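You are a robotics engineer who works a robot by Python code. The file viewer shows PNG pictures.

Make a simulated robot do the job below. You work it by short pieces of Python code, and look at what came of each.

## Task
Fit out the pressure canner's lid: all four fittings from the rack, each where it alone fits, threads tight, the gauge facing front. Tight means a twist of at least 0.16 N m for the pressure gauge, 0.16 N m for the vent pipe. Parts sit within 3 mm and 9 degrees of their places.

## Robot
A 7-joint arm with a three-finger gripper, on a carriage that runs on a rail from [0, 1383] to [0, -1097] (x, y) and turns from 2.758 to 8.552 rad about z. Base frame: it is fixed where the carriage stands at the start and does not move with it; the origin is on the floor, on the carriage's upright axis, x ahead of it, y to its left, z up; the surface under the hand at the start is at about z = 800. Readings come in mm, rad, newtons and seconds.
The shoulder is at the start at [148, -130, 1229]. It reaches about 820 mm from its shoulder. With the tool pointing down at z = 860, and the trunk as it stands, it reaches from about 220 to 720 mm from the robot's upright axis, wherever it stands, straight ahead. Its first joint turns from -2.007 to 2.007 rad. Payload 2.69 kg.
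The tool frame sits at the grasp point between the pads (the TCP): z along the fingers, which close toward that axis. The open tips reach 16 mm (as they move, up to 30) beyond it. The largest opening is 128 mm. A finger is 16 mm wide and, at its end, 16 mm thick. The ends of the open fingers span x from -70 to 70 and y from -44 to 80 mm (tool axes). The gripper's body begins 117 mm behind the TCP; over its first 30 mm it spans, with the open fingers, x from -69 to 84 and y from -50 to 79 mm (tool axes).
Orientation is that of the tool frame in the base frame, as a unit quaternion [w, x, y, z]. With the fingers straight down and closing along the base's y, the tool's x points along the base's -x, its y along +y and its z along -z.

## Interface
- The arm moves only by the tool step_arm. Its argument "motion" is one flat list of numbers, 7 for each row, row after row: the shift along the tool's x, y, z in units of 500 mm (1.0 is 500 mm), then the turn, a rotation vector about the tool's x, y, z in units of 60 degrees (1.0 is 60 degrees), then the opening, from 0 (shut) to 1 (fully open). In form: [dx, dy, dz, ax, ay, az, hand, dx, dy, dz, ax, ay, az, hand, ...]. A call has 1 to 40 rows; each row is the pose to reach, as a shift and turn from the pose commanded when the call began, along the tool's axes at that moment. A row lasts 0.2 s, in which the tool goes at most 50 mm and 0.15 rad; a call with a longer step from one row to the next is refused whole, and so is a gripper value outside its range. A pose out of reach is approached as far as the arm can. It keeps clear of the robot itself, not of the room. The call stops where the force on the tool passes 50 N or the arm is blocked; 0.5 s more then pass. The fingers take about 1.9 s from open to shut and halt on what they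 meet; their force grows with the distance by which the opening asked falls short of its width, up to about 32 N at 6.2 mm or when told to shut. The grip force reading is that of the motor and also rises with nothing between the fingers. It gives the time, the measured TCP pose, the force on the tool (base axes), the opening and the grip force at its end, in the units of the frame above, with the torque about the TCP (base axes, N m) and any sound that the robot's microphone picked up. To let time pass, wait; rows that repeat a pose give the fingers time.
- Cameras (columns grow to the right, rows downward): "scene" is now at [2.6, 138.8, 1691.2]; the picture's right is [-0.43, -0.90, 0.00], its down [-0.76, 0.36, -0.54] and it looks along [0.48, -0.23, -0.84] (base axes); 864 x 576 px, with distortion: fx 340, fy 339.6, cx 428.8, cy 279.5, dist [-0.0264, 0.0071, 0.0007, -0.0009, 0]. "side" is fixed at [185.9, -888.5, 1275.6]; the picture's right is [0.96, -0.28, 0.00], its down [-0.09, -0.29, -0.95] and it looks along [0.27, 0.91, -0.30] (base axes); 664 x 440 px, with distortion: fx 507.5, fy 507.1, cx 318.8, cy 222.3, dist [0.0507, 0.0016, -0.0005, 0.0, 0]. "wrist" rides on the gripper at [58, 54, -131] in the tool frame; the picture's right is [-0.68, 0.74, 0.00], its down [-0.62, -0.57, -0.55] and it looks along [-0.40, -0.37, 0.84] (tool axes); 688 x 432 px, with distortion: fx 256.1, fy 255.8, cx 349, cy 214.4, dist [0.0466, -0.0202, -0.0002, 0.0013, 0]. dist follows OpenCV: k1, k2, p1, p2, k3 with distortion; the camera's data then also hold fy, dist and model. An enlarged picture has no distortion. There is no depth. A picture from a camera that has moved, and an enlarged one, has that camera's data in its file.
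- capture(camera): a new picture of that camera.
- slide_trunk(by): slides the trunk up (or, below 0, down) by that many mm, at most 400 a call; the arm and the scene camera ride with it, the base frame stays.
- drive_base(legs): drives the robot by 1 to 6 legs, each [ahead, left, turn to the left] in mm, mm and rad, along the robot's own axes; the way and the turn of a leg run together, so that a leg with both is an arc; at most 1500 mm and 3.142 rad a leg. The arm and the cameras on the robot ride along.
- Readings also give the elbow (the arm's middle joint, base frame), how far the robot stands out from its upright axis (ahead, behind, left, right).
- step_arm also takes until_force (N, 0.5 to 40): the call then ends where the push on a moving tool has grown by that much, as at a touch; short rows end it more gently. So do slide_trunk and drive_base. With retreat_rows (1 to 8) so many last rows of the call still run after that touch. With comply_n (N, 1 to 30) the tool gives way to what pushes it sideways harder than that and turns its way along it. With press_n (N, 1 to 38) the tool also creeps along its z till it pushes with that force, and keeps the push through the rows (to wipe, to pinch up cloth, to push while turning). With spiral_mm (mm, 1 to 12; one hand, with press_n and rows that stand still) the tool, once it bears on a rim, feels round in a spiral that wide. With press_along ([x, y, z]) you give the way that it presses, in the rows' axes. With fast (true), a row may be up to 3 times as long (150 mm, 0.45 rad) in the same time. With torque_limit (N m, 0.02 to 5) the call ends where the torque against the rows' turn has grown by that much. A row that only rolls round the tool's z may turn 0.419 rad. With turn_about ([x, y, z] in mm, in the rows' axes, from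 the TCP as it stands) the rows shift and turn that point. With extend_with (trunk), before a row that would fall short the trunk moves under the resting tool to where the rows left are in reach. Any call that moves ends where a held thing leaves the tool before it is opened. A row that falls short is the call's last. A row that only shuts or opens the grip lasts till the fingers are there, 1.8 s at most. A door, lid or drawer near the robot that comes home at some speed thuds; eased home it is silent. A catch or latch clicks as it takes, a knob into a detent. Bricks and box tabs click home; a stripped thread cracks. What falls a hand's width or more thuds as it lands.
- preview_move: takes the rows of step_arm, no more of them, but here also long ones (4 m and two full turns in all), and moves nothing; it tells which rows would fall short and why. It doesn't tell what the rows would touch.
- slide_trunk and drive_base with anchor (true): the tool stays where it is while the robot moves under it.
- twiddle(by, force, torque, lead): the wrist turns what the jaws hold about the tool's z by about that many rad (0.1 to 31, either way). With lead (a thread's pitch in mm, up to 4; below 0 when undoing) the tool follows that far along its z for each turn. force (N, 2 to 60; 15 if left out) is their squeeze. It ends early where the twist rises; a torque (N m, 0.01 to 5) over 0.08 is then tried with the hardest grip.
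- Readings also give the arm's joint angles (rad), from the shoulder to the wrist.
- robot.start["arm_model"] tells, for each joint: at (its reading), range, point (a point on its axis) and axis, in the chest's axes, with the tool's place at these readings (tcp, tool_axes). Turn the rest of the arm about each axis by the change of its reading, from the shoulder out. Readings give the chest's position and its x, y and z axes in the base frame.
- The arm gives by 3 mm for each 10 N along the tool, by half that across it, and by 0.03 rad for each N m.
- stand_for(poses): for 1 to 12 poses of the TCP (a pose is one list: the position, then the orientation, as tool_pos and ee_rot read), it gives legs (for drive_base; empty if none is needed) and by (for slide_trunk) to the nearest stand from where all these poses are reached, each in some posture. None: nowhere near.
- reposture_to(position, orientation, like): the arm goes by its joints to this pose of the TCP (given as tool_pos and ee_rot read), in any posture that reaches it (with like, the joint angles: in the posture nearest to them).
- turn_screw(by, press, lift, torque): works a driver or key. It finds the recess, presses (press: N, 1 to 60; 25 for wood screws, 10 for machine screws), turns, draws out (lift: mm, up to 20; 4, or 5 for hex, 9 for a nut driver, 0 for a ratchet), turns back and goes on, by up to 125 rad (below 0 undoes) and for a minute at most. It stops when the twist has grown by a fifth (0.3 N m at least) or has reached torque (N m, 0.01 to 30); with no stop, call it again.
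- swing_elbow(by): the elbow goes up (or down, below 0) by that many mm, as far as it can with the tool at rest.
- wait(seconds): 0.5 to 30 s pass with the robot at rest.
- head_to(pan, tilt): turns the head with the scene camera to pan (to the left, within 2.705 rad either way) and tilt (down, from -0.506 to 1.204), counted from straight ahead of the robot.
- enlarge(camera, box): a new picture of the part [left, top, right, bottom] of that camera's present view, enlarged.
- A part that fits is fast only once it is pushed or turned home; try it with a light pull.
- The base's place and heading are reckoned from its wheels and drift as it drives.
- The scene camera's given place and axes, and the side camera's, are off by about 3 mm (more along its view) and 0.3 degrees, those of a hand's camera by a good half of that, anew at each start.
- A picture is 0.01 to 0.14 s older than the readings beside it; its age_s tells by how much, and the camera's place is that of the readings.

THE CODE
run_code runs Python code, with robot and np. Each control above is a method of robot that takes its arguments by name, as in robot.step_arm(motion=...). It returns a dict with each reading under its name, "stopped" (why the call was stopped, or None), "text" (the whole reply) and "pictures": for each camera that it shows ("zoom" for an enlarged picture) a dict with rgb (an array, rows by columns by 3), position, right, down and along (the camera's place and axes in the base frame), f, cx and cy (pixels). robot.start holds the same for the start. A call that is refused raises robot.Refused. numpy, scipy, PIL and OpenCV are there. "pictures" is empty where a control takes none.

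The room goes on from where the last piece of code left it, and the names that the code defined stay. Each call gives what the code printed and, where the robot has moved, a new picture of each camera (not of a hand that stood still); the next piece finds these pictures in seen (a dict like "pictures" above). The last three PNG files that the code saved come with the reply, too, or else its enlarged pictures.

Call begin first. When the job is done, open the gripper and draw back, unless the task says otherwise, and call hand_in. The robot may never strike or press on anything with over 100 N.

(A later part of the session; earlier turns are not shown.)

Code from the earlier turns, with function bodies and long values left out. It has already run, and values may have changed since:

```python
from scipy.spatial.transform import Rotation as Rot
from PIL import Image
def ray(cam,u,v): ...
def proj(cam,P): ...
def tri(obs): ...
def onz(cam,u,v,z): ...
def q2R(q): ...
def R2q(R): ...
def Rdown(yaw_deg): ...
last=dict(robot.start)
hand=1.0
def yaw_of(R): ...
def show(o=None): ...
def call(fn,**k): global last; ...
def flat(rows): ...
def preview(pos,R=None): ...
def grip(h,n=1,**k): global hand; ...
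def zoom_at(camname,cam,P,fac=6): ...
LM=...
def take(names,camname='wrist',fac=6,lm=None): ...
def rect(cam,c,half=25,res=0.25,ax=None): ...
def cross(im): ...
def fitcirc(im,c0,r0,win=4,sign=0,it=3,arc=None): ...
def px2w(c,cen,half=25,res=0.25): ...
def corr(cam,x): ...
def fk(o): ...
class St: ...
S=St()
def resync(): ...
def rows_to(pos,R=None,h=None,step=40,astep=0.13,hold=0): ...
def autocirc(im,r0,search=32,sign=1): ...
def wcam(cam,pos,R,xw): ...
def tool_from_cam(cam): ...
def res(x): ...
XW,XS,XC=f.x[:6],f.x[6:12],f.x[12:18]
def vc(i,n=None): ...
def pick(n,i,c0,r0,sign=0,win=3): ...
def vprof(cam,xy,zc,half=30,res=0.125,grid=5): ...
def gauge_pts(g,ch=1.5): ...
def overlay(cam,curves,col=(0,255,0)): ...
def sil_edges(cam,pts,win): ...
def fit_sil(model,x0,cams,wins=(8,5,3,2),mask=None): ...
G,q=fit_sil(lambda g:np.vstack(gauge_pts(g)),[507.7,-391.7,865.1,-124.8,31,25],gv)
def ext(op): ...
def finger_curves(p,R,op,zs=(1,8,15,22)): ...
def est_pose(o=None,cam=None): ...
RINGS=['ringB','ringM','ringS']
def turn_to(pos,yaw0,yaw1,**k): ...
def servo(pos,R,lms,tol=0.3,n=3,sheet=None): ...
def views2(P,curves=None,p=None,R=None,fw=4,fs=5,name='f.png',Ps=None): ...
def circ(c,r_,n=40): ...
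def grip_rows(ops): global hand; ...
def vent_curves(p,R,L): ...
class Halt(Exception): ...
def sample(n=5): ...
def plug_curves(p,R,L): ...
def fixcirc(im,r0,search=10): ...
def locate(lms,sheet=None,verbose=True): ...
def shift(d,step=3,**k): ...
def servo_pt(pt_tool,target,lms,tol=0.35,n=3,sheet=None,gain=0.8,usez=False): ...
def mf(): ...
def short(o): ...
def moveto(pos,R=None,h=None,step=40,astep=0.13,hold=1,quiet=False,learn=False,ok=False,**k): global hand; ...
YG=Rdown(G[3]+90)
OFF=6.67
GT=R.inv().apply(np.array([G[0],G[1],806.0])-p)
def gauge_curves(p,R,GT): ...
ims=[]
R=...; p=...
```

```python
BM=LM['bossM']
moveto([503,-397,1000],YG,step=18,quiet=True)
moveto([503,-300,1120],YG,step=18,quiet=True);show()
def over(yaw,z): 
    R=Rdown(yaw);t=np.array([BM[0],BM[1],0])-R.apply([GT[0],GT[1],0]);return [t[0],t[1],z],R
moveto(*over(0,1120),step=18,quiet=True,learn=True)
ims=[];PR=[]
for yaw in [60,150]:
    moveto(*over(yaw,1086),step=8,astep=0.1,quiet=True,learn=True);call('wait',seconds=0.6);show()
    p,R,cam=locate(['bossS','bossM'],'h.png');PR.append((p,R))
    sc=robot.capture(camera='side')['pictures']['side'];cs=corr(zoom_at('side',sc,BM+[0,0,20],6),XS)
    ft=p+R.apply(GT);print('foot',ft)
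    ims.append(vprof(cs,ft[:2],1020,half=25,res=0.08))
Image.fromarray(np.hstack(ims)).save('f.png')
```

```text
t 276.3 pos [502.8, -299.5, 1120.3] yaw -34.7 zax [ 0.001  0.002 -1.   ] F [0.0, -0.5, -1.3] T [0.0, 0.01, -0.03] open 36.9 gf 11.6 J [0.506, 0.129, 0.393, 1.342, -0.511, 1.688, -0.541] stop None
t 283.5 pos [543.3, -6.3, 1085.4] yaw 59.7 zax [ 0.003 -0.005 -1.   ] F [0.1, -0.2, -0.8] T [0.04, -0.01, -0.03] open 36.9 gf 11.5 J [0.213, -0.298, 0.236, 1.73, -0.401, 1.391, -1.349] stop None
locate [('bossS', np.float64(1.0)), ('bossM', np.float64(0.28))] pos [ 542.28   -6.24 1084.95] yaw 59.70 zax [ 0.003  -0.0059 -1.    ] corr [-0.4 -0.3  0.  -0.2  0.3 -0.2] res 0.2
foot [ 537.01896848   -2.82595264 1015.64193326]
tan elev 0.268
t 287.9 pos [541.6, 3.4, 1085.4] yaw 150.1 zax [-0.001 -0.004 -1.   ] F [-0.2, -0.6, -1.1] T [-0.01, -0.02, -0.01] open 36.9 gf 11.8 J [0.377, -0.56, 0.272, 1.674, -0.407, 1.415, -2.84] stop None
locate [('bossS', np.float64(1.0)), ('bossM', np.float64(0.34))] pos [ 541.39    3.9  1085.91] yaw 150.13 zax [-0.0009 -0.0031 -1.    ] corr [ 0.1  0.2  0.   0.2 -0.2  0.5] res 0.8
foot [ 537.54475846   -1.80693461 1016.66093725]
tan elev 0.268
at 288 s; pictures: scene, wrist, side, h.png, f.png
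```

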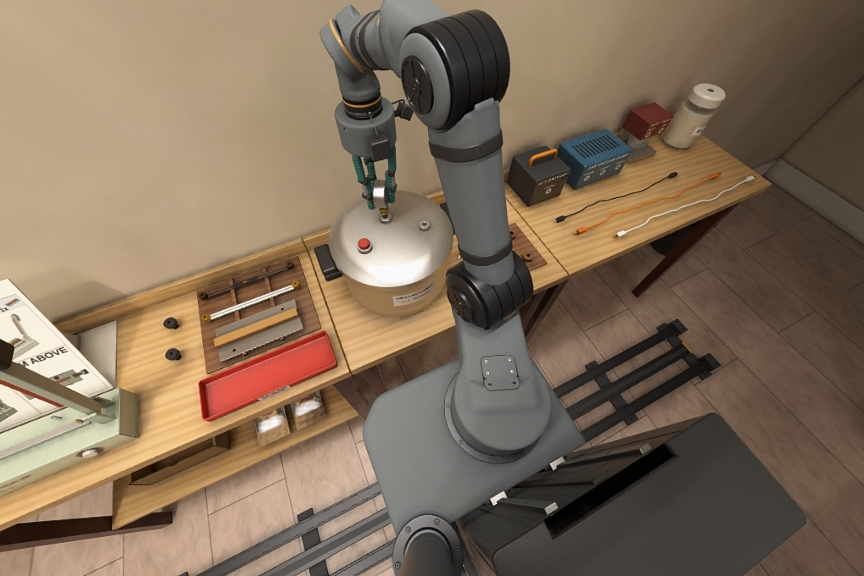

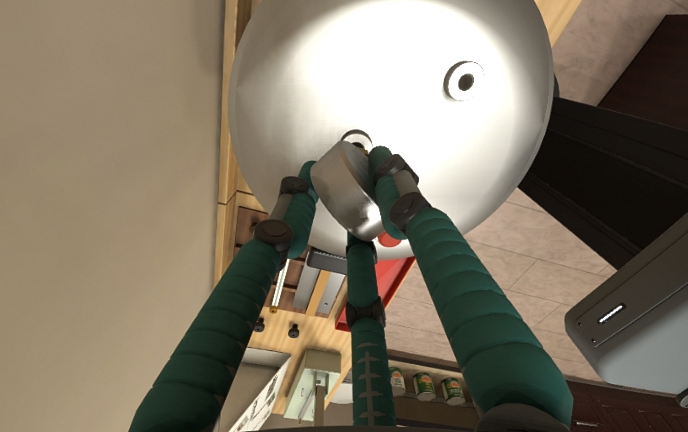

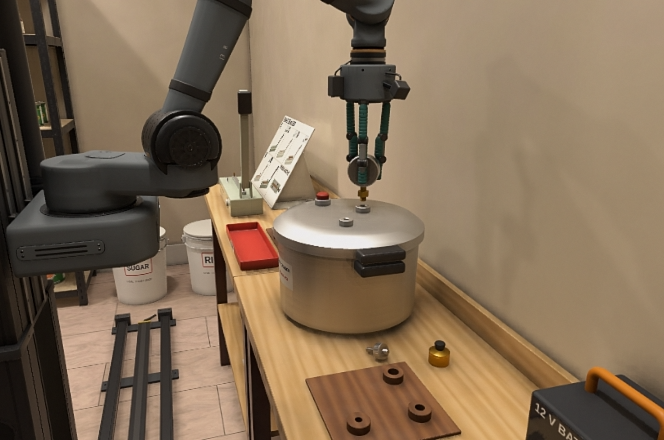

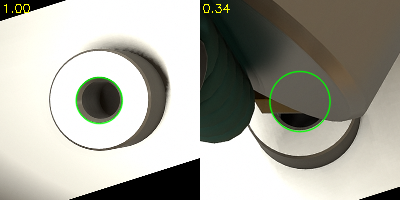

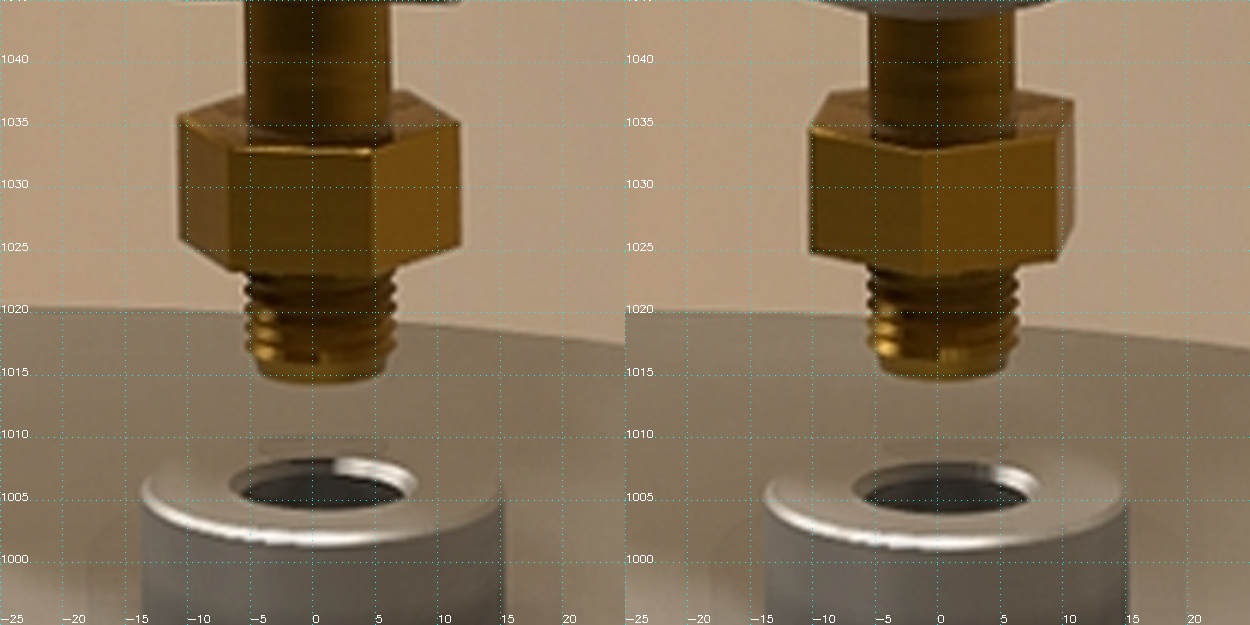

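```python
def footinfo(lms=['bossS','bossM'],pt=None):
    p,R,cam=locate(lms,verbose=False);ft=p+R.apply(GT if pt is None else pt)
    print('   foot',ft.round(2),'yaw %.1f'%yaw_of(R),'zax',R.as_matrix()[:,2].round(3));return p,R
def sideprof(P,zc=1020,half=25,res=0.1):
    sc=robot.capture(camera='side')['pictures']['side'];cs=corr(zoom_at('side',sc,[P[0],P[1],zc],6),XS)
    return vprof(cs,P[:2],zc,half=half,res=res)
shift([0.1,-0.3,-8],step=2);mf();footinfo()
o=shift([0,0,-12],step=0.8,until_force=3.5);mf();p,R=footinfo()
Image.fromarray(sideprof(BM)).save('f.png')
```

```text
['mean force: [0.41, 0.26, -1.02]'] T [0.02, 0.02, -0.02] pos [541.0, 4.3, 1076.2] open 36.9 12.2
   foot [ 537.01   -2.09 1007.76] yaw 150.0 zax [-0.    -0.004 -1.   ]
["stopped in row 10: the force on the tool changed by as much as was asked; the commanded pose now lies on the row's line, as far along as the tool got"]
    ['mean force: [0.87, -0.16, -0.32]'] T [-0.1, -0.16, -0.02] pos [541.1, 2.8, 1070.8] open 36.9 12.2
   foot [ 537.69   -2.21 1001.39] yaw 150.3 zax [ 0.001 -0.002 -1.   ]
tan elev 0.268
at 293 s; pictures: scene, wrist, side, f.png
```

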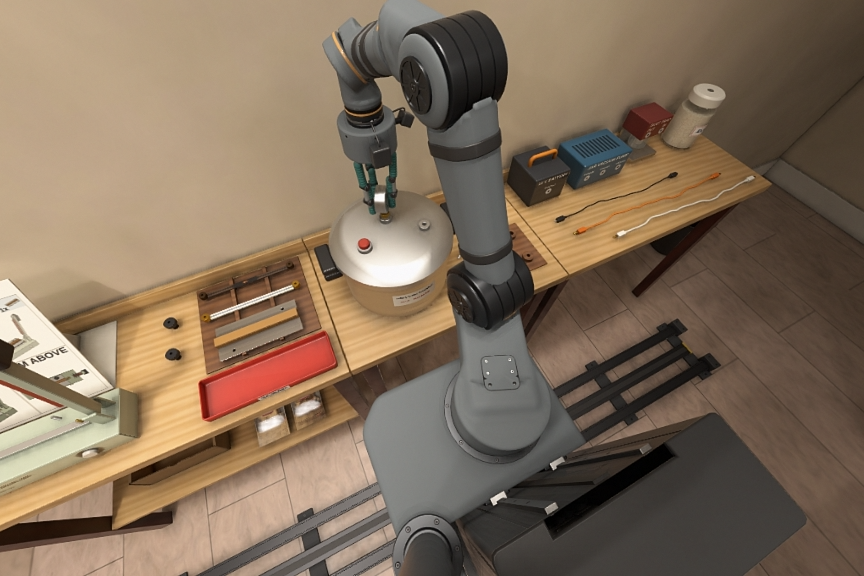

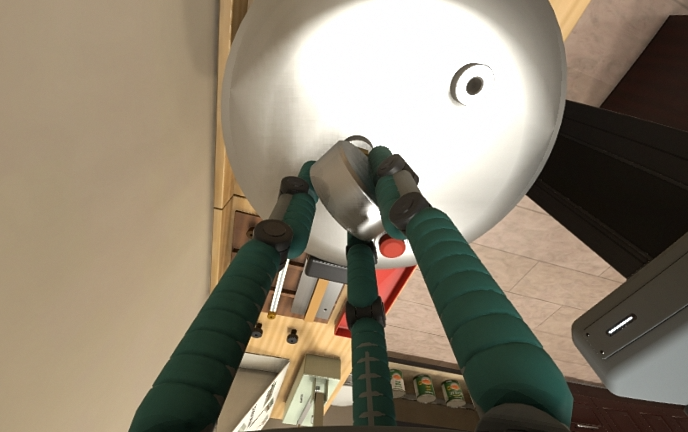

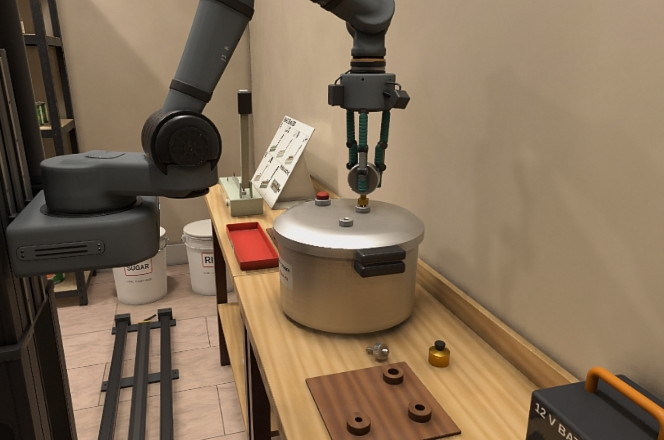

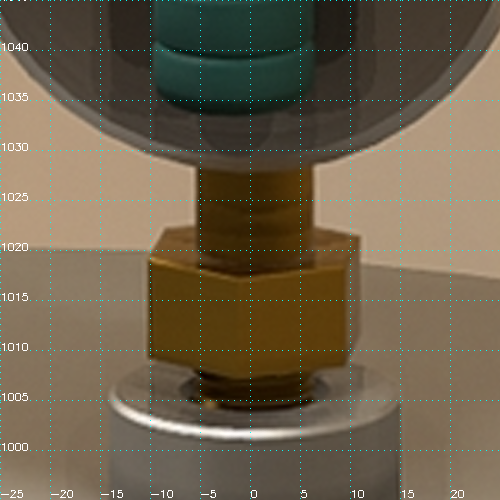

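```python
def twist(o,pt):
    R=q2R(o['ee_rot']);r_=R.apply([pt[0],pt[1],0])
    return (np.array(o['wrist_torque'])-np.cross(r_/1000,o['ft_force']))[2]
def screw(deg,pt,lead=1.5,da=0.1,dz=0,dxy=(0,0),**k):
    th=np.radians(deg);n=max(1,int(np.ceil(abs(th)/da)))
    d=S.R.inv().apply([dxy[0],dxy[1],0])+np.array([0,0,lead*deg/360+dz])
    rows=[list(d*i/n/500)+[0,0,th*i/n/np.radians(60),hand] for i in range(1,n+1)];rows+=[rows[-1]]
    pt=np.array([pt[0],pt[1],0.])
    if np.linalg.norm(pt)>0: k['turn_about']=[float(x) for x in pt]
    o=call('step_arm',motion=flat(rows),**k)
    if o['stopped'] or 'heard' in o['text']: short(o)
    if o['stopped'] or 'press_n' in k: resync()
    else:
        c=S.p+S.R.apply(pt+d);S.R=S.R*Rot.from_rotvec([0,0,th]);S.p=c-S.R.apply(pt)
    return o
def status(pt,n=2):
    tw=[twist(last,pt)];Fs=[]
    for i in range(n):
        o=call('wait',seconds=0.5);tw.append(twist(o,pt));Fs.append(o.get('mean force',o['ft_force']))
    F=np.mean(Fs,0)
    print('yaw %.1f'%yaw_of(q2R(o['ee_rot'])),'z',o['tool_pos'][2],'F',F.round(1),'twist',np.round(tw,3),'Txy',o['wrist_torque'][:2],'open',o['opening'],o['gripper_force'],'j7',o['joint angles'][6])
    return F,np.mean(tw)
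shift([0,0,-1.0]);F,tw=status(GT)
for k in range(3):
    o=screw(30,GT,torque_limit=0.2,dxy=F[:2]*0.08,dz=np.clip((1.5-F[2])*0.2,-.5,.5));F,tw=status(GT)
    if o['stopped']: break
p,R=footinfo()
Image.fromarray(sideprof(BM)).save('f.png')
```

```text
yaw 150.2 z 1070.7 F [ 2.3 -1.   2.4] twist [ 0.001  0.001 -0.035] Txy [-0.11, -0.14] open 36.9 11.0 j7 -2.812
yaw 119.9 z 1071.2 F [ 0.6 -1.1  0.1] twist [0.033 0.04  0.058] Txy [-0.02, 0.02] open 36.9 11.6 j7 -2.313
yaw 89.8 z 1070.1 F [ 2.7 -1.1  0.6] twist [0.017 0.038 0.029] Txy [0.0, 0.01] open 36.9 11.9 j7 -1.817
yaw 60.0 z 1070.3 F [2.4 0.1 3.1] twist [0.021 0.025 0.04 ] Txy [-0.01, 0.04] open 36.9 10.7 j7 -1.326
   foot [ 537.5    -2.11 1001.39] yaw 59.9 zax [-0.    -0.002 -1.   ]
tan elev 0.268
at 302 s; pictures: scene, wrist, side, f.png
```

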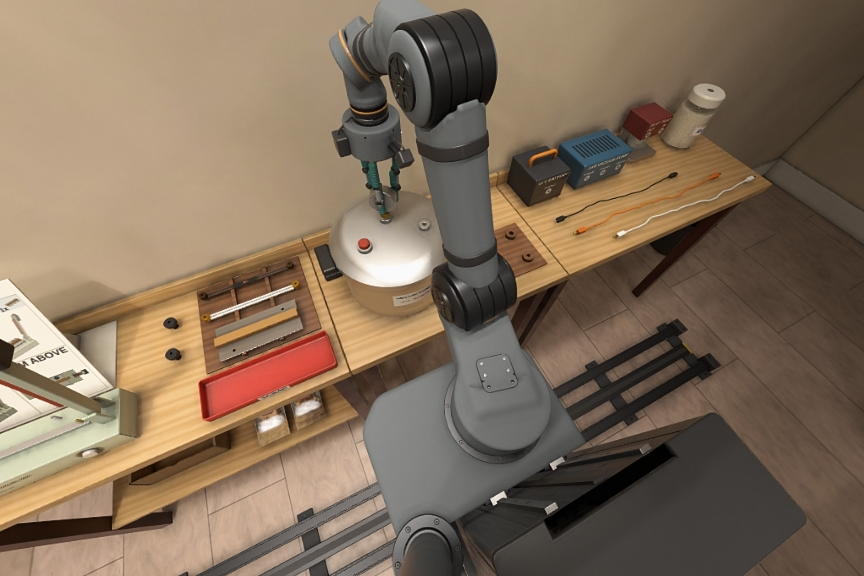

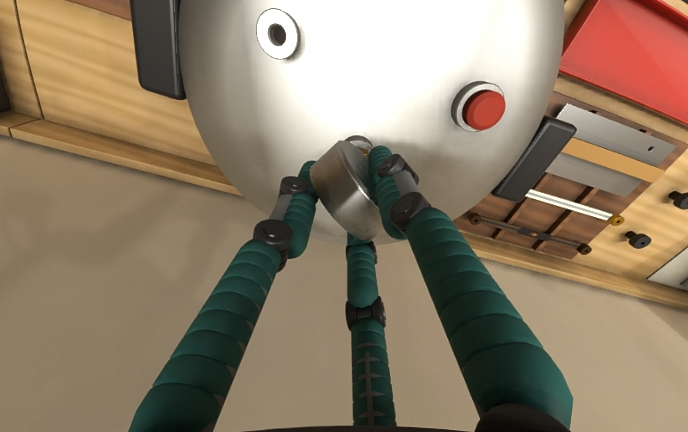

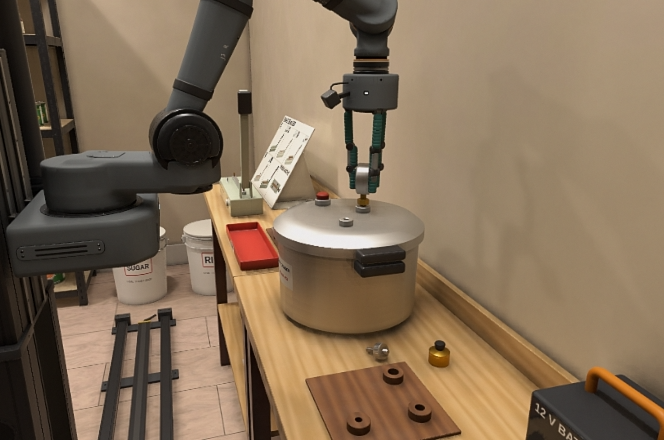

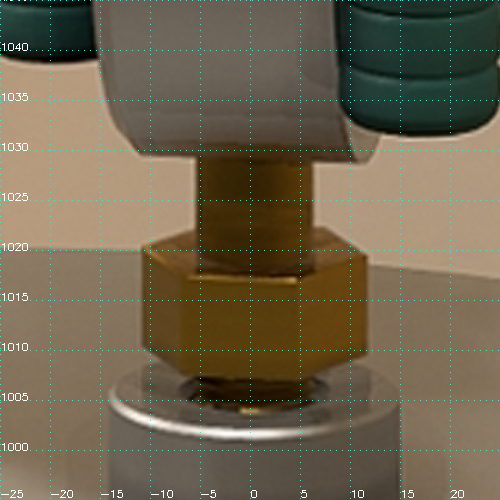

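```python
for k in range(6):
    o=screw(40,GT,torque_limit=0.15,dxy=F[:2]*0.08,dz=np.clip((1.5-F[2])*0.2,-.5,.5));F,tw=status(GT)
    if o['stopped']: break
    if k%2: p,R=footinfo()
Image.fromarray(sideprof(BM)).save('f.png')
```

```text
yaw 19.9 z 1069.4 F [-1.  -0.7  2.5] twist [0.035 0.033 0.044] Txy [0.01, -0.03] open 36.9 11.8 j7 -0.672
yaw -20.1 z 1070.4 F [-0.5 -0.4  2.8] twist [0.06  0.033 0.023] Txy [0.0, 0.04] open 36.9 11.2 j7 -0.016
   foot [ 537.66   -2.19 1000.64] yaw -20.1 zax [-0.     0.001 -1.   ]
yaw -59.9 z 1069.3 F [-0.3  1.4 -0. ] twist [ 0.031 -0.043 -0.048] Txy [0.01, 0.04] open 36.9 11.7 j7 0.635
yaw -100.3 z 1069.6 F [-0.2  0.2  2.6] twist [-0.033 -0.016 -0.028] Txy [0.01, 0.0] open 36.9 11.8 j7 1.302
   foot [ 537.7    -2.   1000.26] yaw -100.3 zax [ 0.     0.001 -1.   ]
yaw -140.3 z 1068.9 F [1.2 1.3 2.9] twist [ 0.056 -0.006  0.048] Txy [0.01, 0.03] open 36.9 11.4 j7 1.958
yaw 180.0 z 1068.9 F [1.8 0.5 0.3] twist [ 0.005 -0.027 -0.037] Txy [0.04, 0.0] open 36.9 11.4 j7 2.609
   foot [537.95  -2.24 999.84] yaw 180.0 zax [ 0.001  0.003 -1.   ]
tan elev 0.268
at 319 s; pictures: scene, wrist, side, f.png
```

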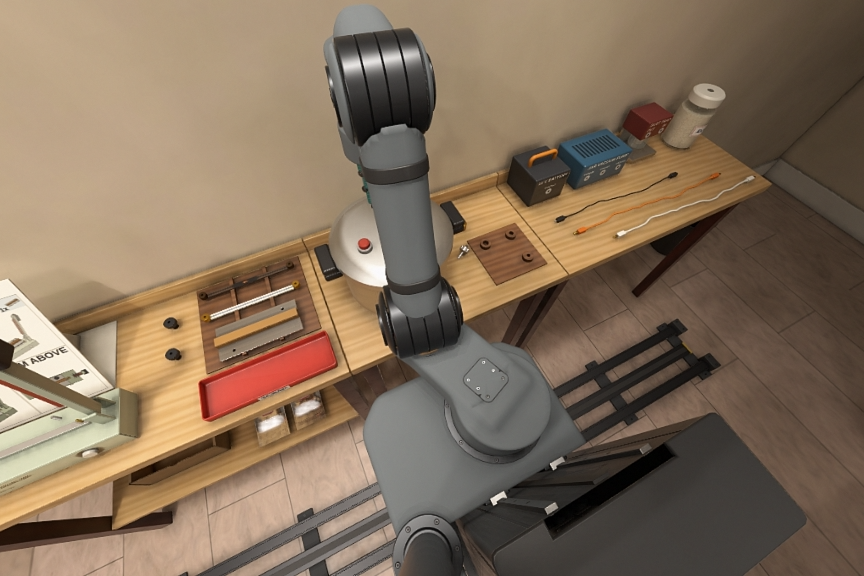

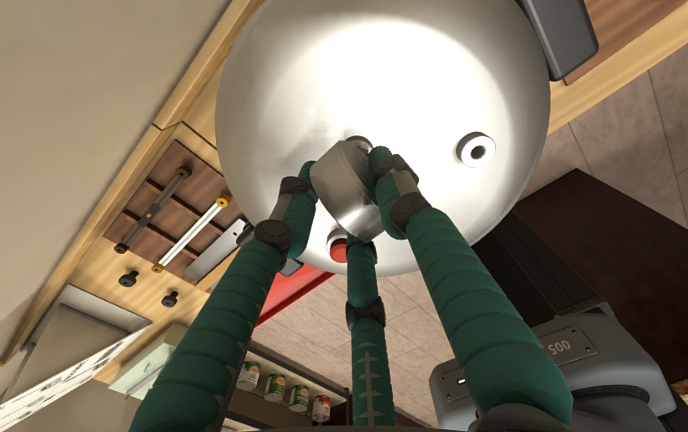

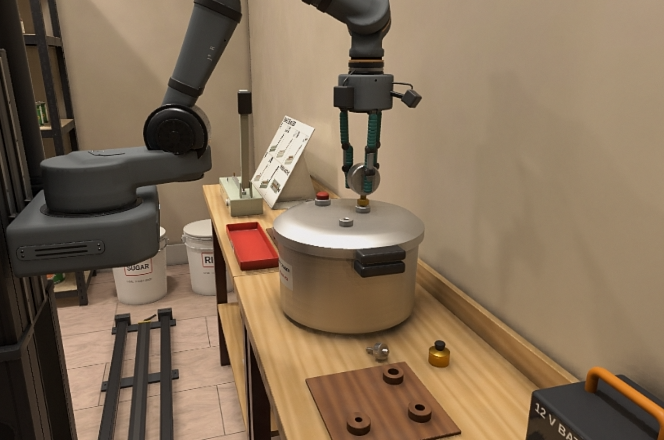

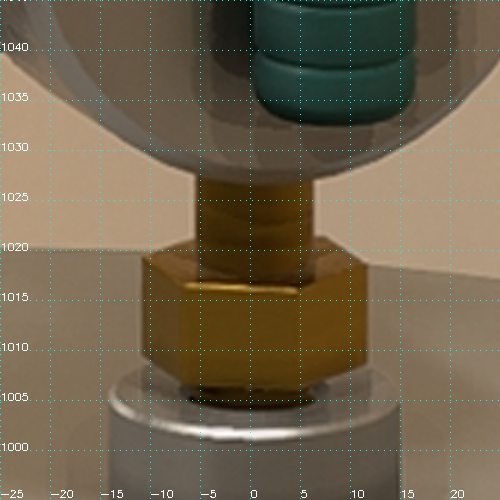

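```python
shift([0.15,0.05,1.8],step=0.6);F,tw=status(GT);footinfo()
shift([0,0,-np.clip(-F[2]*0.28,0,2)]);F,tw=status(GT)
GT0=GT.copy();GT=np.array([0,6.67,GT0[2]]);face=90.0  # direction of the dial face in base degrees
def regrip(yaw_now,yaw_new,z):
    p,R=footinfo()
    grip_rows([42,50,70,100,100]);resync()
    n=int(np.ceil(abs(yaw_new-yaw_now)/45))
    for i in range(1,n+1):
        pos,Rr=over(yaw_now+(yaw_new-yaw_now)*i/n,z);moveto(pos,Rr,quiet=True,hold=0 if i<n else 1,astep=0.14,learn=True)
    grip_rows([70,55])
    p,R,cam=servo_pt([0,6.67,10],BM,['bossS','bossM'],tol=0.6,n=2)
    return p,R
p,R=regrip(-180,0,1069)
Gm=[BM[0],BM[1],999.84+59,face,30,24]
cw,cs=views2([BM[0],BM[1],1055],gauge_pts(Gm),p,R,fw=2.5,fs=4)
```

```text
yaw 180.0 z 1069.0 F [-1.2  0.  -6.4] twist [-0.036 -0.025 -0.028] Txy [0.01, -0.01] open 36.9 11.4 j7 2.609
   foot [537.87  -2.28 999.94] yaw 180.0 zax [ 0.001  0.003 -1.   ]
yaw 179.9 z 1068.9 F [-0.7  0.  -0.3] twist [-0.014 -0.015 -0.012] Txy [0.0, 0.02] open 36.9 11.2 j7 2.609
   foot [538.51  -2.31 999.82] yaw 179.9 zax [ 0.001  0.002 -1.   ]
t 324.6 pos [538.3, 3.4, 1068.8] yaw 180.0 zax [ 0.002  0.002 -1.   ] F [-0.8, -0.3, -0.8] T [0.01, 0.02, 0.01] open 100.6 gf 0.0 J [-0.375, 0.536, 0.272, 1.747, -0.368, 1.321, 2.609] stop None
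t 332.6 pos [537.5, -8.3, 1068.4] yaw -0.1 zax [ 0.002 -0.004 -1.   ] F [0.0, -0.5, 0.4] T [0.02, 0.01, 0.03] open 55.6 gf 0.1 J [0.075, -0.091, 0.222, 1.822, -0.365, 1.292, -0.342] stop None
locate [('bossS', np.float64(0.9)), ('bossM', np.float64(0.25))] pos [ 537.47   -8.07 1068.02] yaw -0.06 zax [ 0.0017 -0.0042 -1.    ] corr [-0.1  0.1 -0.4  0.   0.1  0.6] res 3.3
  point err [ 0.23 -0.78  0.  ]
locate [('bossS', np.float64(0.88)), ('bossM', np.float64(0.26))] pos [ 538.16   -8.92 1069.41] yaw -0.21 zax [ 0.0021 -0.0036 -1.    ] corr [-0.2  0.9 -0.4  0.8 -0.3 -1.3] res 4.3
  point err [-0.48  0.07  0.  ]
at 334 s; pictures: scene, wrist, side, f.png
```

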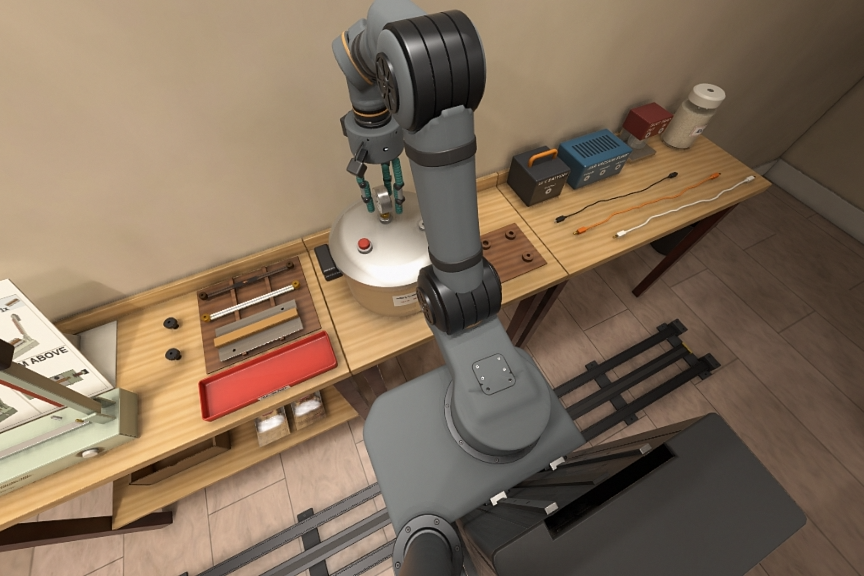

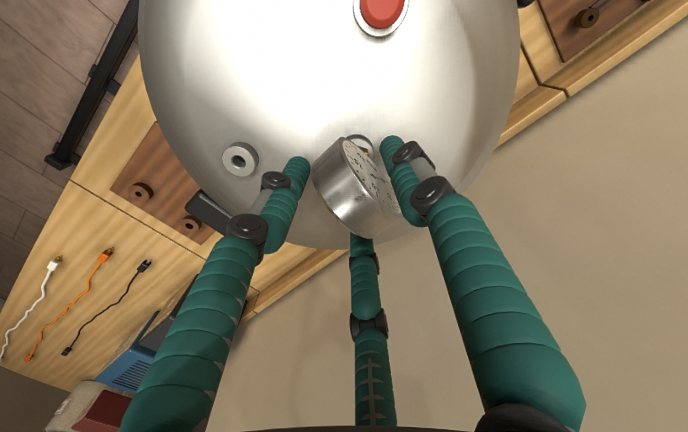

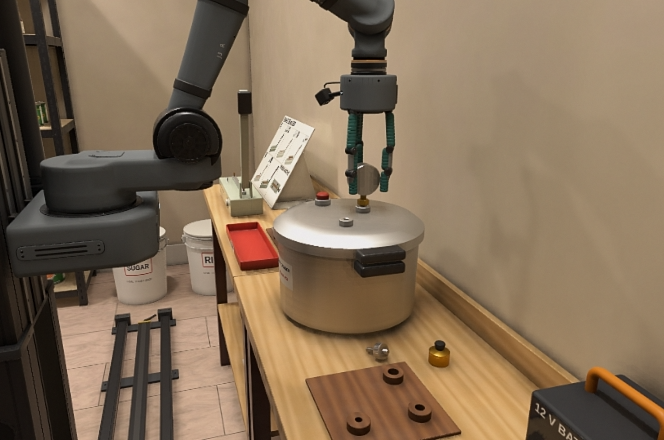

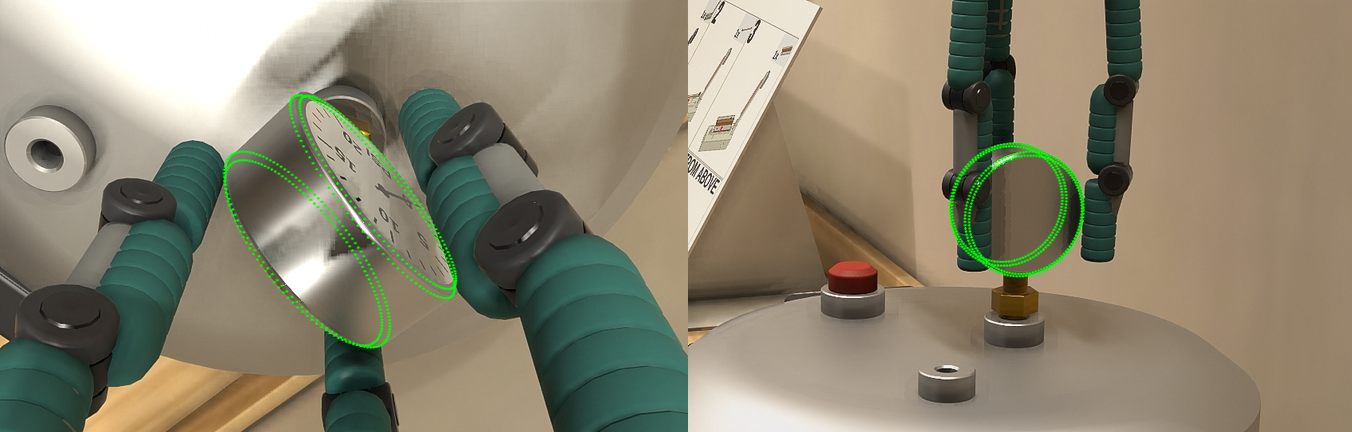

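```python
def stroke(total,stepdeg=30,lim=0.13):
    global face,turned
    F,tw=status(GT,1);done=0
    while done<total-0.5:
        d=min(stepdeg,total-done);y0=yaw_of(q2R(last['ee_rot']))
        o=screw(d,GT,torque_limit=lim,dxy=F[:2]*0.08,dz=np.clip((0.8-F[2])*0.2,-.5,.5));F,tw=status(GT)
        dd=(y0-yaw_of(q2R(last['ee_rot']))+90)%360-90
        done+=dd;face-=dd;turned+=dd
        if o['stopped'] or tw>0.1: print('rise; face',face);return False
    return True
turned=330
grip_rows([49,45,42,40,38.5,37,35.5,34.3,34.3,34.3])
stroke(180);footinfo(['bossS']);print('face',face,'turned',turned)
Image.fromarray(sideprof(BM)).save('f.png')
```

```text
t 336.7 pos [538.8, -9.0, 1069.9] yaw -0.1 zax [ 0.002 -0.002 -1.   ] F [0.3, 0.3, 1.0] T [0.05, -0.01, 0.04] open 36.7 gf 9.9 J [0.079, -0.089, 0.223, 1.82, -0.363, 1.293, -0.347] stop None
yaw -0.1 z 1069.9 F [-0.  -0.3 -0.6] twist [ 0.042 -0.013] Txy [0.07, -0.02] open 36.7 10.5 j7 -0.347
yaw -30.1 z 1068.0 F [ 1.8 -0.3  0.2] twist [ 0.042  0.011 -0.009] Txy [0.01, 0.02] open 36.7 10.1 j7 0.145
yaw -60.4 z 1068.2 F [-0.3 -0.6  0.2] twist [ 0.047 -0.017 -0.039] Txy [0.01, 0.04] open 37.3 9.9 j7 0.637
yaw -90.2 z 1067.9 F [-1.7 -1.2 -0.2] twist [ 0.056 -0.041 -0.029] Txy [-0.01, -0.01] open 37.3 9.9 j7 1.129
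yaw -120.3 z 1067.7 F [-1.3  1.4  2.4] twist [ 0.012 -0.011 -0.004] Txy [-0.01, -0.01] open 37.3 10.4 j7 1.62
yaw -150.2 z 1067.3 F [-0.4 -0.1  0.2] twist [ 0.017  0.012 -0.01 ] Txy [0.02, 0.0] open 37.3 10.0 j7 2.115
yaw 180.0 z 1068.3 F [0.4 0.7 0.2] twist [ 0.073 -0.009  0.02 ] Txy [0.01, -0.03] open 37.3 10.1 j7 2.606
   foot [537.19  -2.2  998.5 ] yaw 180.0 zax [-0.  0. -1.]
face -89.88552307038671 turned 509.88552307038674
tan elev 0.268
at 353 s; pictures: scene, wrist, side, f.png
```

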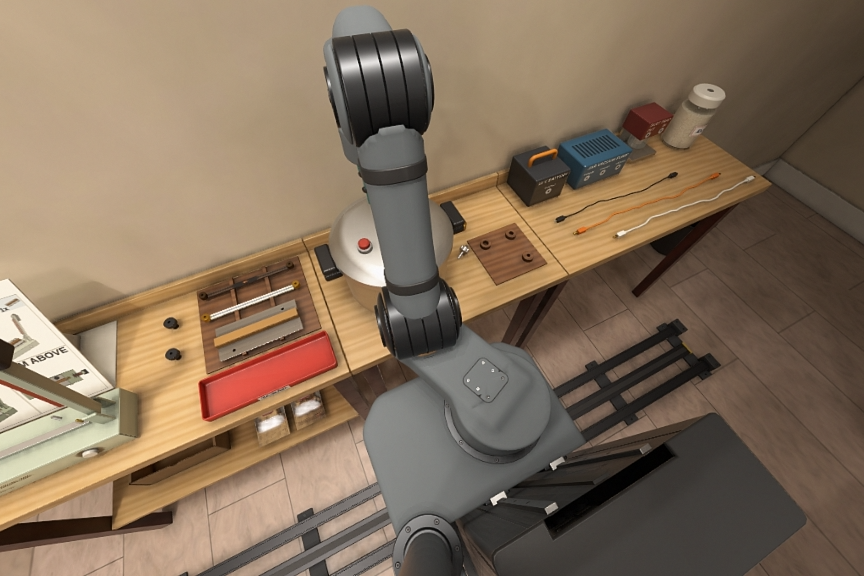

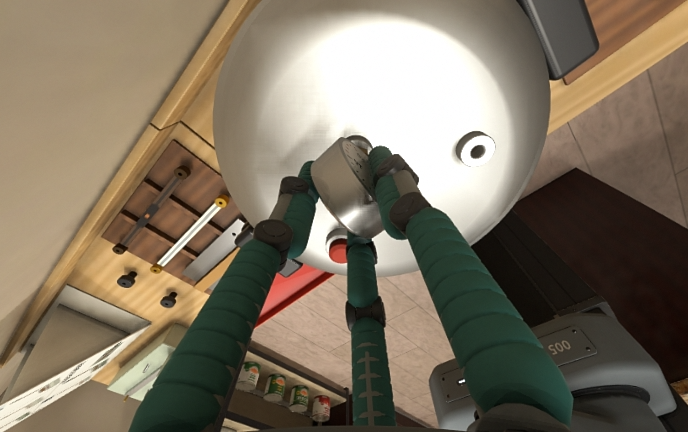

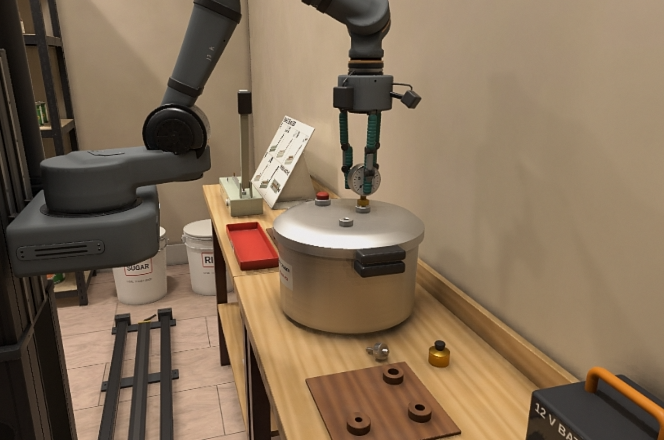

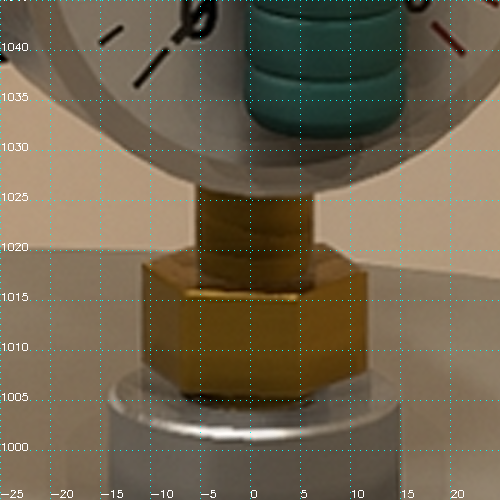

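```python
def regrip(yaw_now,yaw_new,z):
    grip_rows([42,50,70,100,100]);resync()
    n=int(np.ceil(abs(yaw_new-yaw_now)/45))
    for i in range(1,n+1):
        pos,Rr=over(yaw_now+(yaw_new-yaw_now)*i/n,z);moveto(pos,Rr,quiet=True,hold=0 if i<n else 1,astep=0.14,learn=True)
    grip_rows([70,55])
    p,R,cam=servo_pt([0,6.67,10],BM,['bossS'],tol=0.7,n=2)
    grip_rows([49,45,42,40,38.5,37,35.5,34.3,34.3,34.3])
    return p,R
regrip(-180,0,1068)
ok=stroke(180);footinfo(['bossS']);print('face',face,'turned',turned)
Image.fromarray(sideprof(BM)).save('f.png')
```

```text
t 354.7 pos [538.2, 4.5, 1068.2] yaw 179.9 zax [ 0. -0. -1.] F [0.3, -0.7, 0.2] T [0.02, -0.02, 0.0] open 100.0 gf 0.0 J [-0.393, 0.559, 0.276, 1.747, -0.37, 1.319, 2.606] stop None
t 362.7 pos [537.0, -8.3, 1068.3] yaw 0.0 zax [ 0.    -0.002 -1.   ] F [0.4, 0.1, -0.2] T [0.05, -0.02, -0.02] open 54.7 gf 0.1 J [0.063, -0.068, 0.22, 1.829, -0.361, 1.288, -0.354] stop None
locate [('bossS', np.float64(0.89))] pos [ 536.56   -8.51 1068.39] yaw -0.07 zax [-0.0006 -0.0023 -1.    ] corr [-0.1 -0.1  0.  -0.1  0.1 -0. ] res 0.1
  point err [ 1.17 -0.35  0.  ]
locate [('bossS', np.float64(0.89))] pos [ 537.38   -8.5  1068.96] yaw -0.06 zax [-0.0002 -0.0026 -1.    ] corr [ 0.5 -0.6  0.3 -0.4 -0.1  0.5] res 0.3
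  point err [ 0.34 -0.36  0.  ]
t 366.9 pos [537.5, -7.1, 1068.7] yaw 0.0 zax [-0.002  0.002 -1.   ] F [-2.6, 1.7, 0.9] T [0.03, 0.04, 0.02] open 37.4 gf 11.2 J [0.066, -0.068, 0.227, 1.819, -0.36, 1.293, -0.36] stop None
yaw 0.0 z 1068.7 F [-2.4  1.4 -0.1] twist [ 0.003 -0.007] Txy [0.04, 0.04] open 37.4 11.5 j7 -0.36
yaw -30.1 z 1067.8 F [-3.1  0.7  0. ] twist [0.067 0.009 0.048] Txy [0.03, -0.01] open 37.4 11.1 j7 0.131
yaw -60.0 z 1066.7 F [-0.3  1.1  0. ] twist [ 0.038 -0.027 -0.051] Txy [0.01, 0.0] open 37.4 11.6 j7 0.623
yaw -90.0 z 1067.3 F [-0.4  1.3  2.6] twist [ 0.014  0.022 -0.006] Txy [0.01, 0.03] open 37.4 11.0 j7 1.119
yaw -120.4 z 1066.5 F [ 0.7  1.5 -0. ] twist [ 0.042 -0.009 -0.029] Txy [0.01, 0.01] open 37.4 11.2 j7 1.616
yaw -150.5 z 1067.2 F [0.7 0.5 0.2] twist [ 0.016 -0.021 -0.029] Txy [0.01, -0.04] open 37.4 10.9 j7 2.112
yaw -179.9 z 1066.6 F [-1.1  1.3 -0. ] twist [ 0.034 -0.033 -0.047] Txy [-0.06, 0.02] open 37.4 10.5 j7 2.597
   foot [537.97  -2.21 997.65] yaw -179.9 zax [ 0.001  0.001 -1.   ]
face -269.77104614111676 turned 689.7710461411168
tan elev 0.268
at 383 s; pictures: scene, wrist, side, f.png
```

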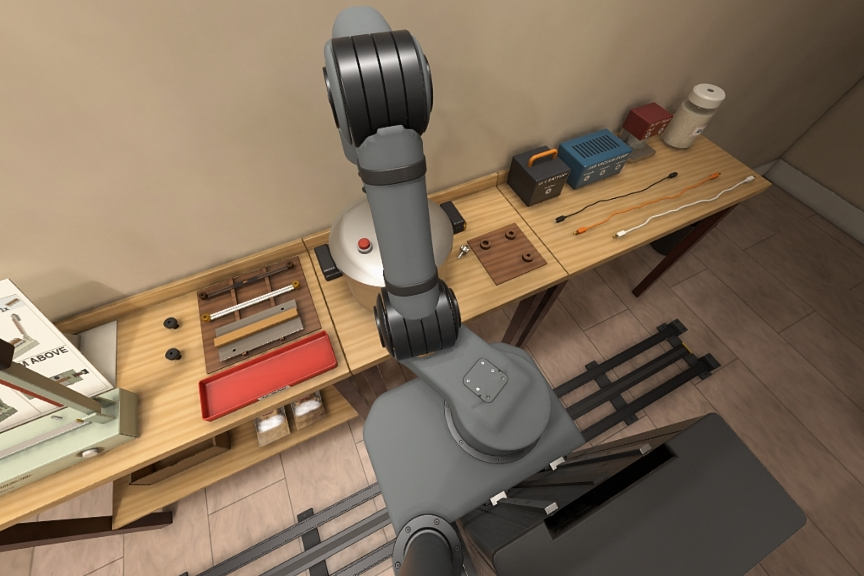

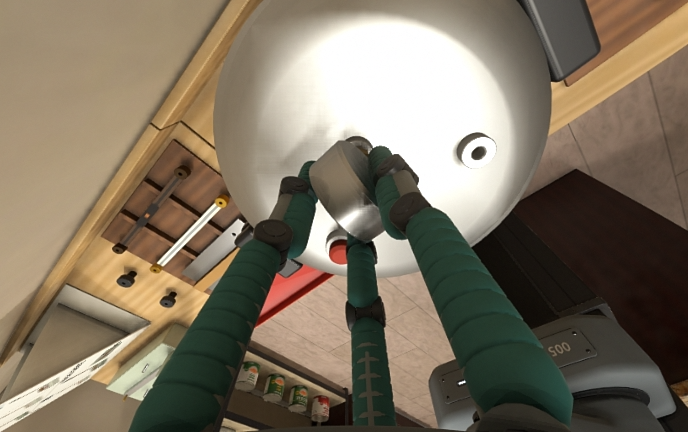

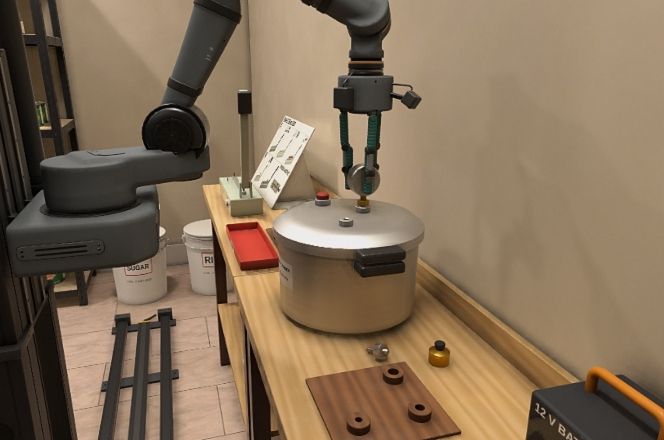

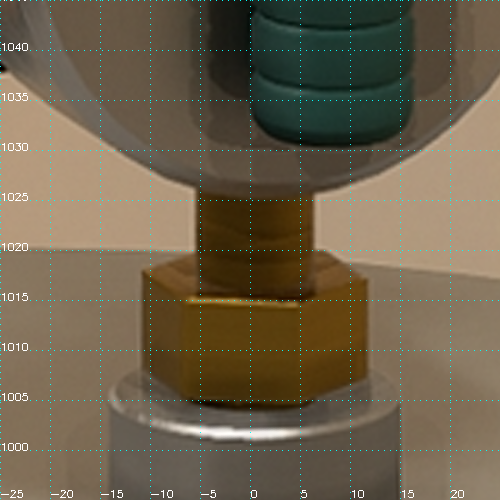

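```python
regrip(-180,0,1067.5)
ok=stroke(180);footinfo(['bossS']);print('face',face,'turned',turned)
Image.fromarray(sideprof(BM)).save('f.png')
```

```text
t 384.9 pos [538.6, 3.2, 1066.6] yaw -179.9 zax [ 0.002  0.    -1.   ] F [0.8, 0.5, 0.0] T [0.03, -0.05, 0.04] open 100.4 gf 0.0 J [-0.403, 0.576, 0.281, 1.742, -0.367, 1.316, 2.597] stop None
t 392.8 pos [537.5, -9.7, 1066.9] yaw 0.1 zax [-0.004  0.002 -1.   ] F [-1.0, -0.5, -1.0] T [-0.01, 0.03, -0.02] open 55.2 gf 0.0 J [0.084, -0.096, 0.229, 1.819, -0.36, 1.295, -0.353] stop None
locate [('bossS', np.float64(0.87))] pos [ 537.08   -8.33 1067.44] yaw 0.09 zax [-0.0043  0.0019 -1.    ] corr [-0.3  0.8 -0.4  0.5 -0.  -0.4] res 0.3
  point err [ 0.7  -0.58  0.  ]
locate [('bossS', np.float64(0.89))] pos [ 537.81   -8.84 1067.36] yaw 0.13 zax [-0.0038  0.0015 -1.    ] corr [ 0.3  0.3 -0.2  0.2 -0.3  0.1] res 0.2
  point err [-0.04 -0.07  0.  ]
t 397.3 pos [538.0, -9.5, 1067.6] yaw 0.1 zax [-0.004  0.002 -1.   ] F [-0.4, -1.3, 0.1] T [0.02, 0.04, -0.02] open 36.7 gf 10.6 J [0.086, -0.096, 0.23, 1.815, -0.36, 1.297, -0.354] stop None
yaw 0.1 z 1067.6 F [-0.  -0.1  0.1] twist [-0.023 -0.021] Txy [0.04, -0.01] open 36.7 9.9 j7 -0.354
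yaw -30.0 z 1067.4 F [-2.5  0.9  0.2] twist [-0.019 -0.012 -0.063] Txy [0.01, 0.01] open 37.3 10.2 j7 0.143
yaw -60.3 z 1067.4 F [ 0.4 -2.2 -0.2] twist [-0.017  0.002 -0.023] Txy [0.02, 0.02] open 37.3 10.5 j7 0.639
yaw -90.0 z 1066.5 F [0.5 0.2 2.8] twist [0.067 0.009 0.02 ] Txy [0.01, 0.04] open 37.3 10.4 j7 1.127
yaw -120.0 z 1066.6 F [-0.2 -0.2  0.1] twist [-0.003 -0.004 -0.047] Txy [0.02, -0.02] open 37.3 10.2 j7 1.625
yaw -150.0 z 1067.9 F [-2.5  1.   0.2] twist [ 0.054 -0.012  0.049] Txy [0.0, 0.0] open 37.3 10.7 j7 2.117
yaw 180.0 z 1067.2 F [ 0.4  0.8 -0. ] twist [ 0.047  0.001 -0.031] Txy [-0.02, -0.01] open 36.8 10.1 j7 2.609
   foot [537.34  -2.34 997.22] yaw -180.0 zax [-0.  0. -1.]
face -449.88586718883704 turned 869.885867188837
tan elev 0.268
at 414 s; pictures: scene, wrist, side, f.png
```

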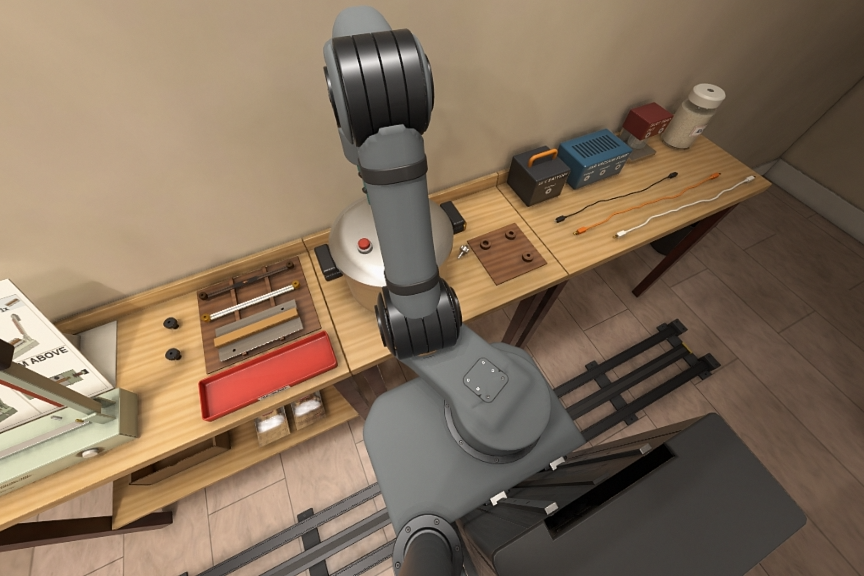

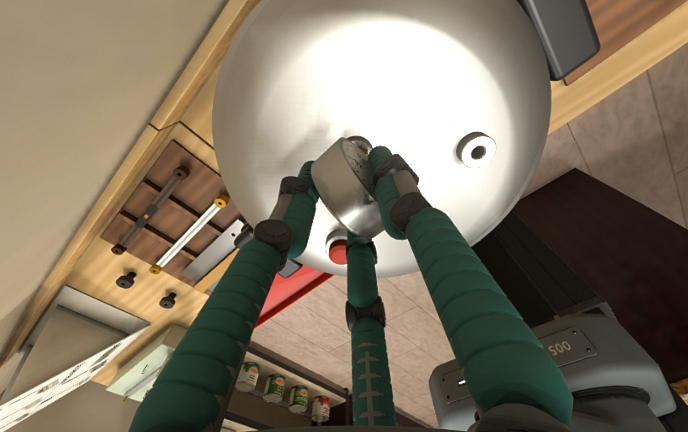

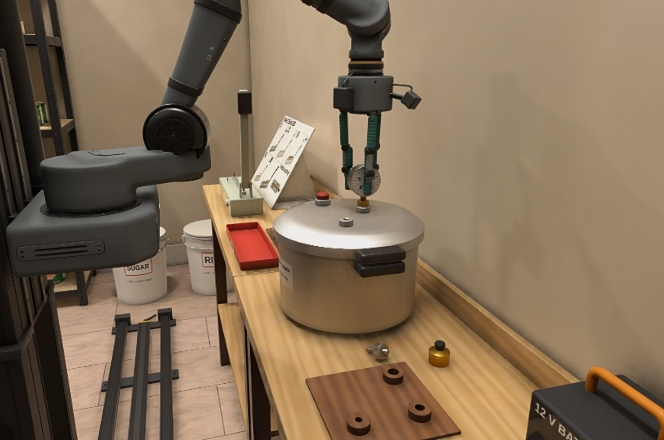

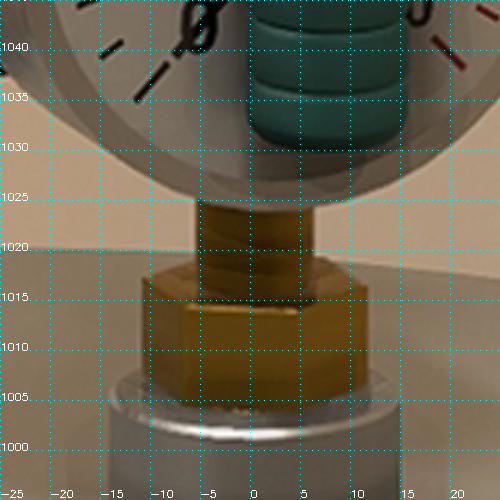

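```python
regrip(-180,0,1067)
ok=stroke(90,stepdeg=10);footinfo(['bossS']);print('face',face,'turned',turned)
Image.fromarray(sideprof(BM)).save('f.png')
```

```text
t 415.8 pos [537.1, 5.9, 1067.1] yaw 179.9 zax [ 0. -0. -1.] F [0.8, -0.1, 0.3] T [-0.01, -0.01, 0.01] open 100.1 gf 0.2 J [-0.389, 0.553, 0.278, 1.751, -0.37, 1.314, 2.611] stop None
t 423.7 pos [538.0, -8.9, 1068.1] yaw 0.0 zax [-0.006  0.002 -1.   ] F [1.0, 0.1, 0.3] T [0.03, 0.01, -0.03] open 54.9 gf 0.1 J [0.068, -0.073, 0.23, 1.815, -0.361, 1.297, -0.358] stop None
locate [('bossS', np.float64(0.89))] pos [ 537.82   -8.39 1067.68] yaw -0.09 zax [-0.0059  0.0008 -1.    ] corr [ 0.  0. -0.  0. -0. -0.] res 0.0
  point err [-0.05 -0.51  0.  ]
t 426.9 pos [537.8, -9.0, 1068.0] yaw -0.1 zax [-0.008  0.    -1.   ] F [0.6, 0.6, 0.5] T [0.02, -0.05, -0.01] open 37.2 gf 11.9 J [0.07, -0.073, 0.23, 1.815, -0.361, 1.299, -0.358] stop None
yaw -0.1 z 1068.0 F [-0.3 -0.1  0.3] twist [-0.006  0.025] Txy [0.0, 0.02] open 37.2 11.9 j7 -0.358
yaw -10.0 z 1066.4 F [-1.3  0.3 -0. ] twist [ 0.048  0.003 -0.027] Txy [-0.01, 0.02] open 37.2 11.4 j7 -0.194
yaw -20.1 z 1066.9 F [-1.2  0.3 -0. ] twist [ 0.036 -0.045 -0.036] Txy [0.0, -0.02] open 37.2 11.6 j7 -0.026
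yaw -30.0 z 1066.7 F [1.2 2.  0.1] twist [0.041 0.003 0.001] Txy [0.04, -0.01] open 37.2 11.2 j7 0.133
yaw -40.0 z 1067.4 F [0.3 1.2 3. ] twist [0.079 0.056 0.032] Txy [0.01, 0.0] open 37.2 11.4 j7 0.298
yaw -50.2 z 1066.7 F [-0.4  0.9  0.1] twist [ 0.027 -0.008 -0.001] Txy [0.01, 0.0] open 37.2 11.7 j7 0.464
yaw -59.8 z 1067.5 F [-0.6  1.3  0.1] twist [ 0.052  0.009 -0.017] Txy [0.03, -0.01] open 37.2 11.6 j7 0.623
yaw -70.0 z 1067.8 F [2.8 2.1 2. ] twist [0.044 0.042 0.034] Txy [0.04, 0.01] open 37.2 10.9 j7 0.791
yaw -80.0 z 1067.0 F [0.5 0.4 3. ] twist [0.033 0.033 0.053] Txy [0.02, 0.02] open 37.2 11.4 j7 0.958
yaw -90.2 z 1066.4 F [-1.  -1.2  0. ] twist [ 0.035 -0.011  0.02 ] Txy [-0.02, -0.01] open 37.2 10.9 j7 1.124
   foot [537.99  -1.75 997.24] yaw -90.2 zax [ 0.003  0.003 -1.   ]
face -539.9328393247704 turned 959.9328393247704
tan elev 0.268
at 443 s; pictures: scene, wrist, side, f.png
```

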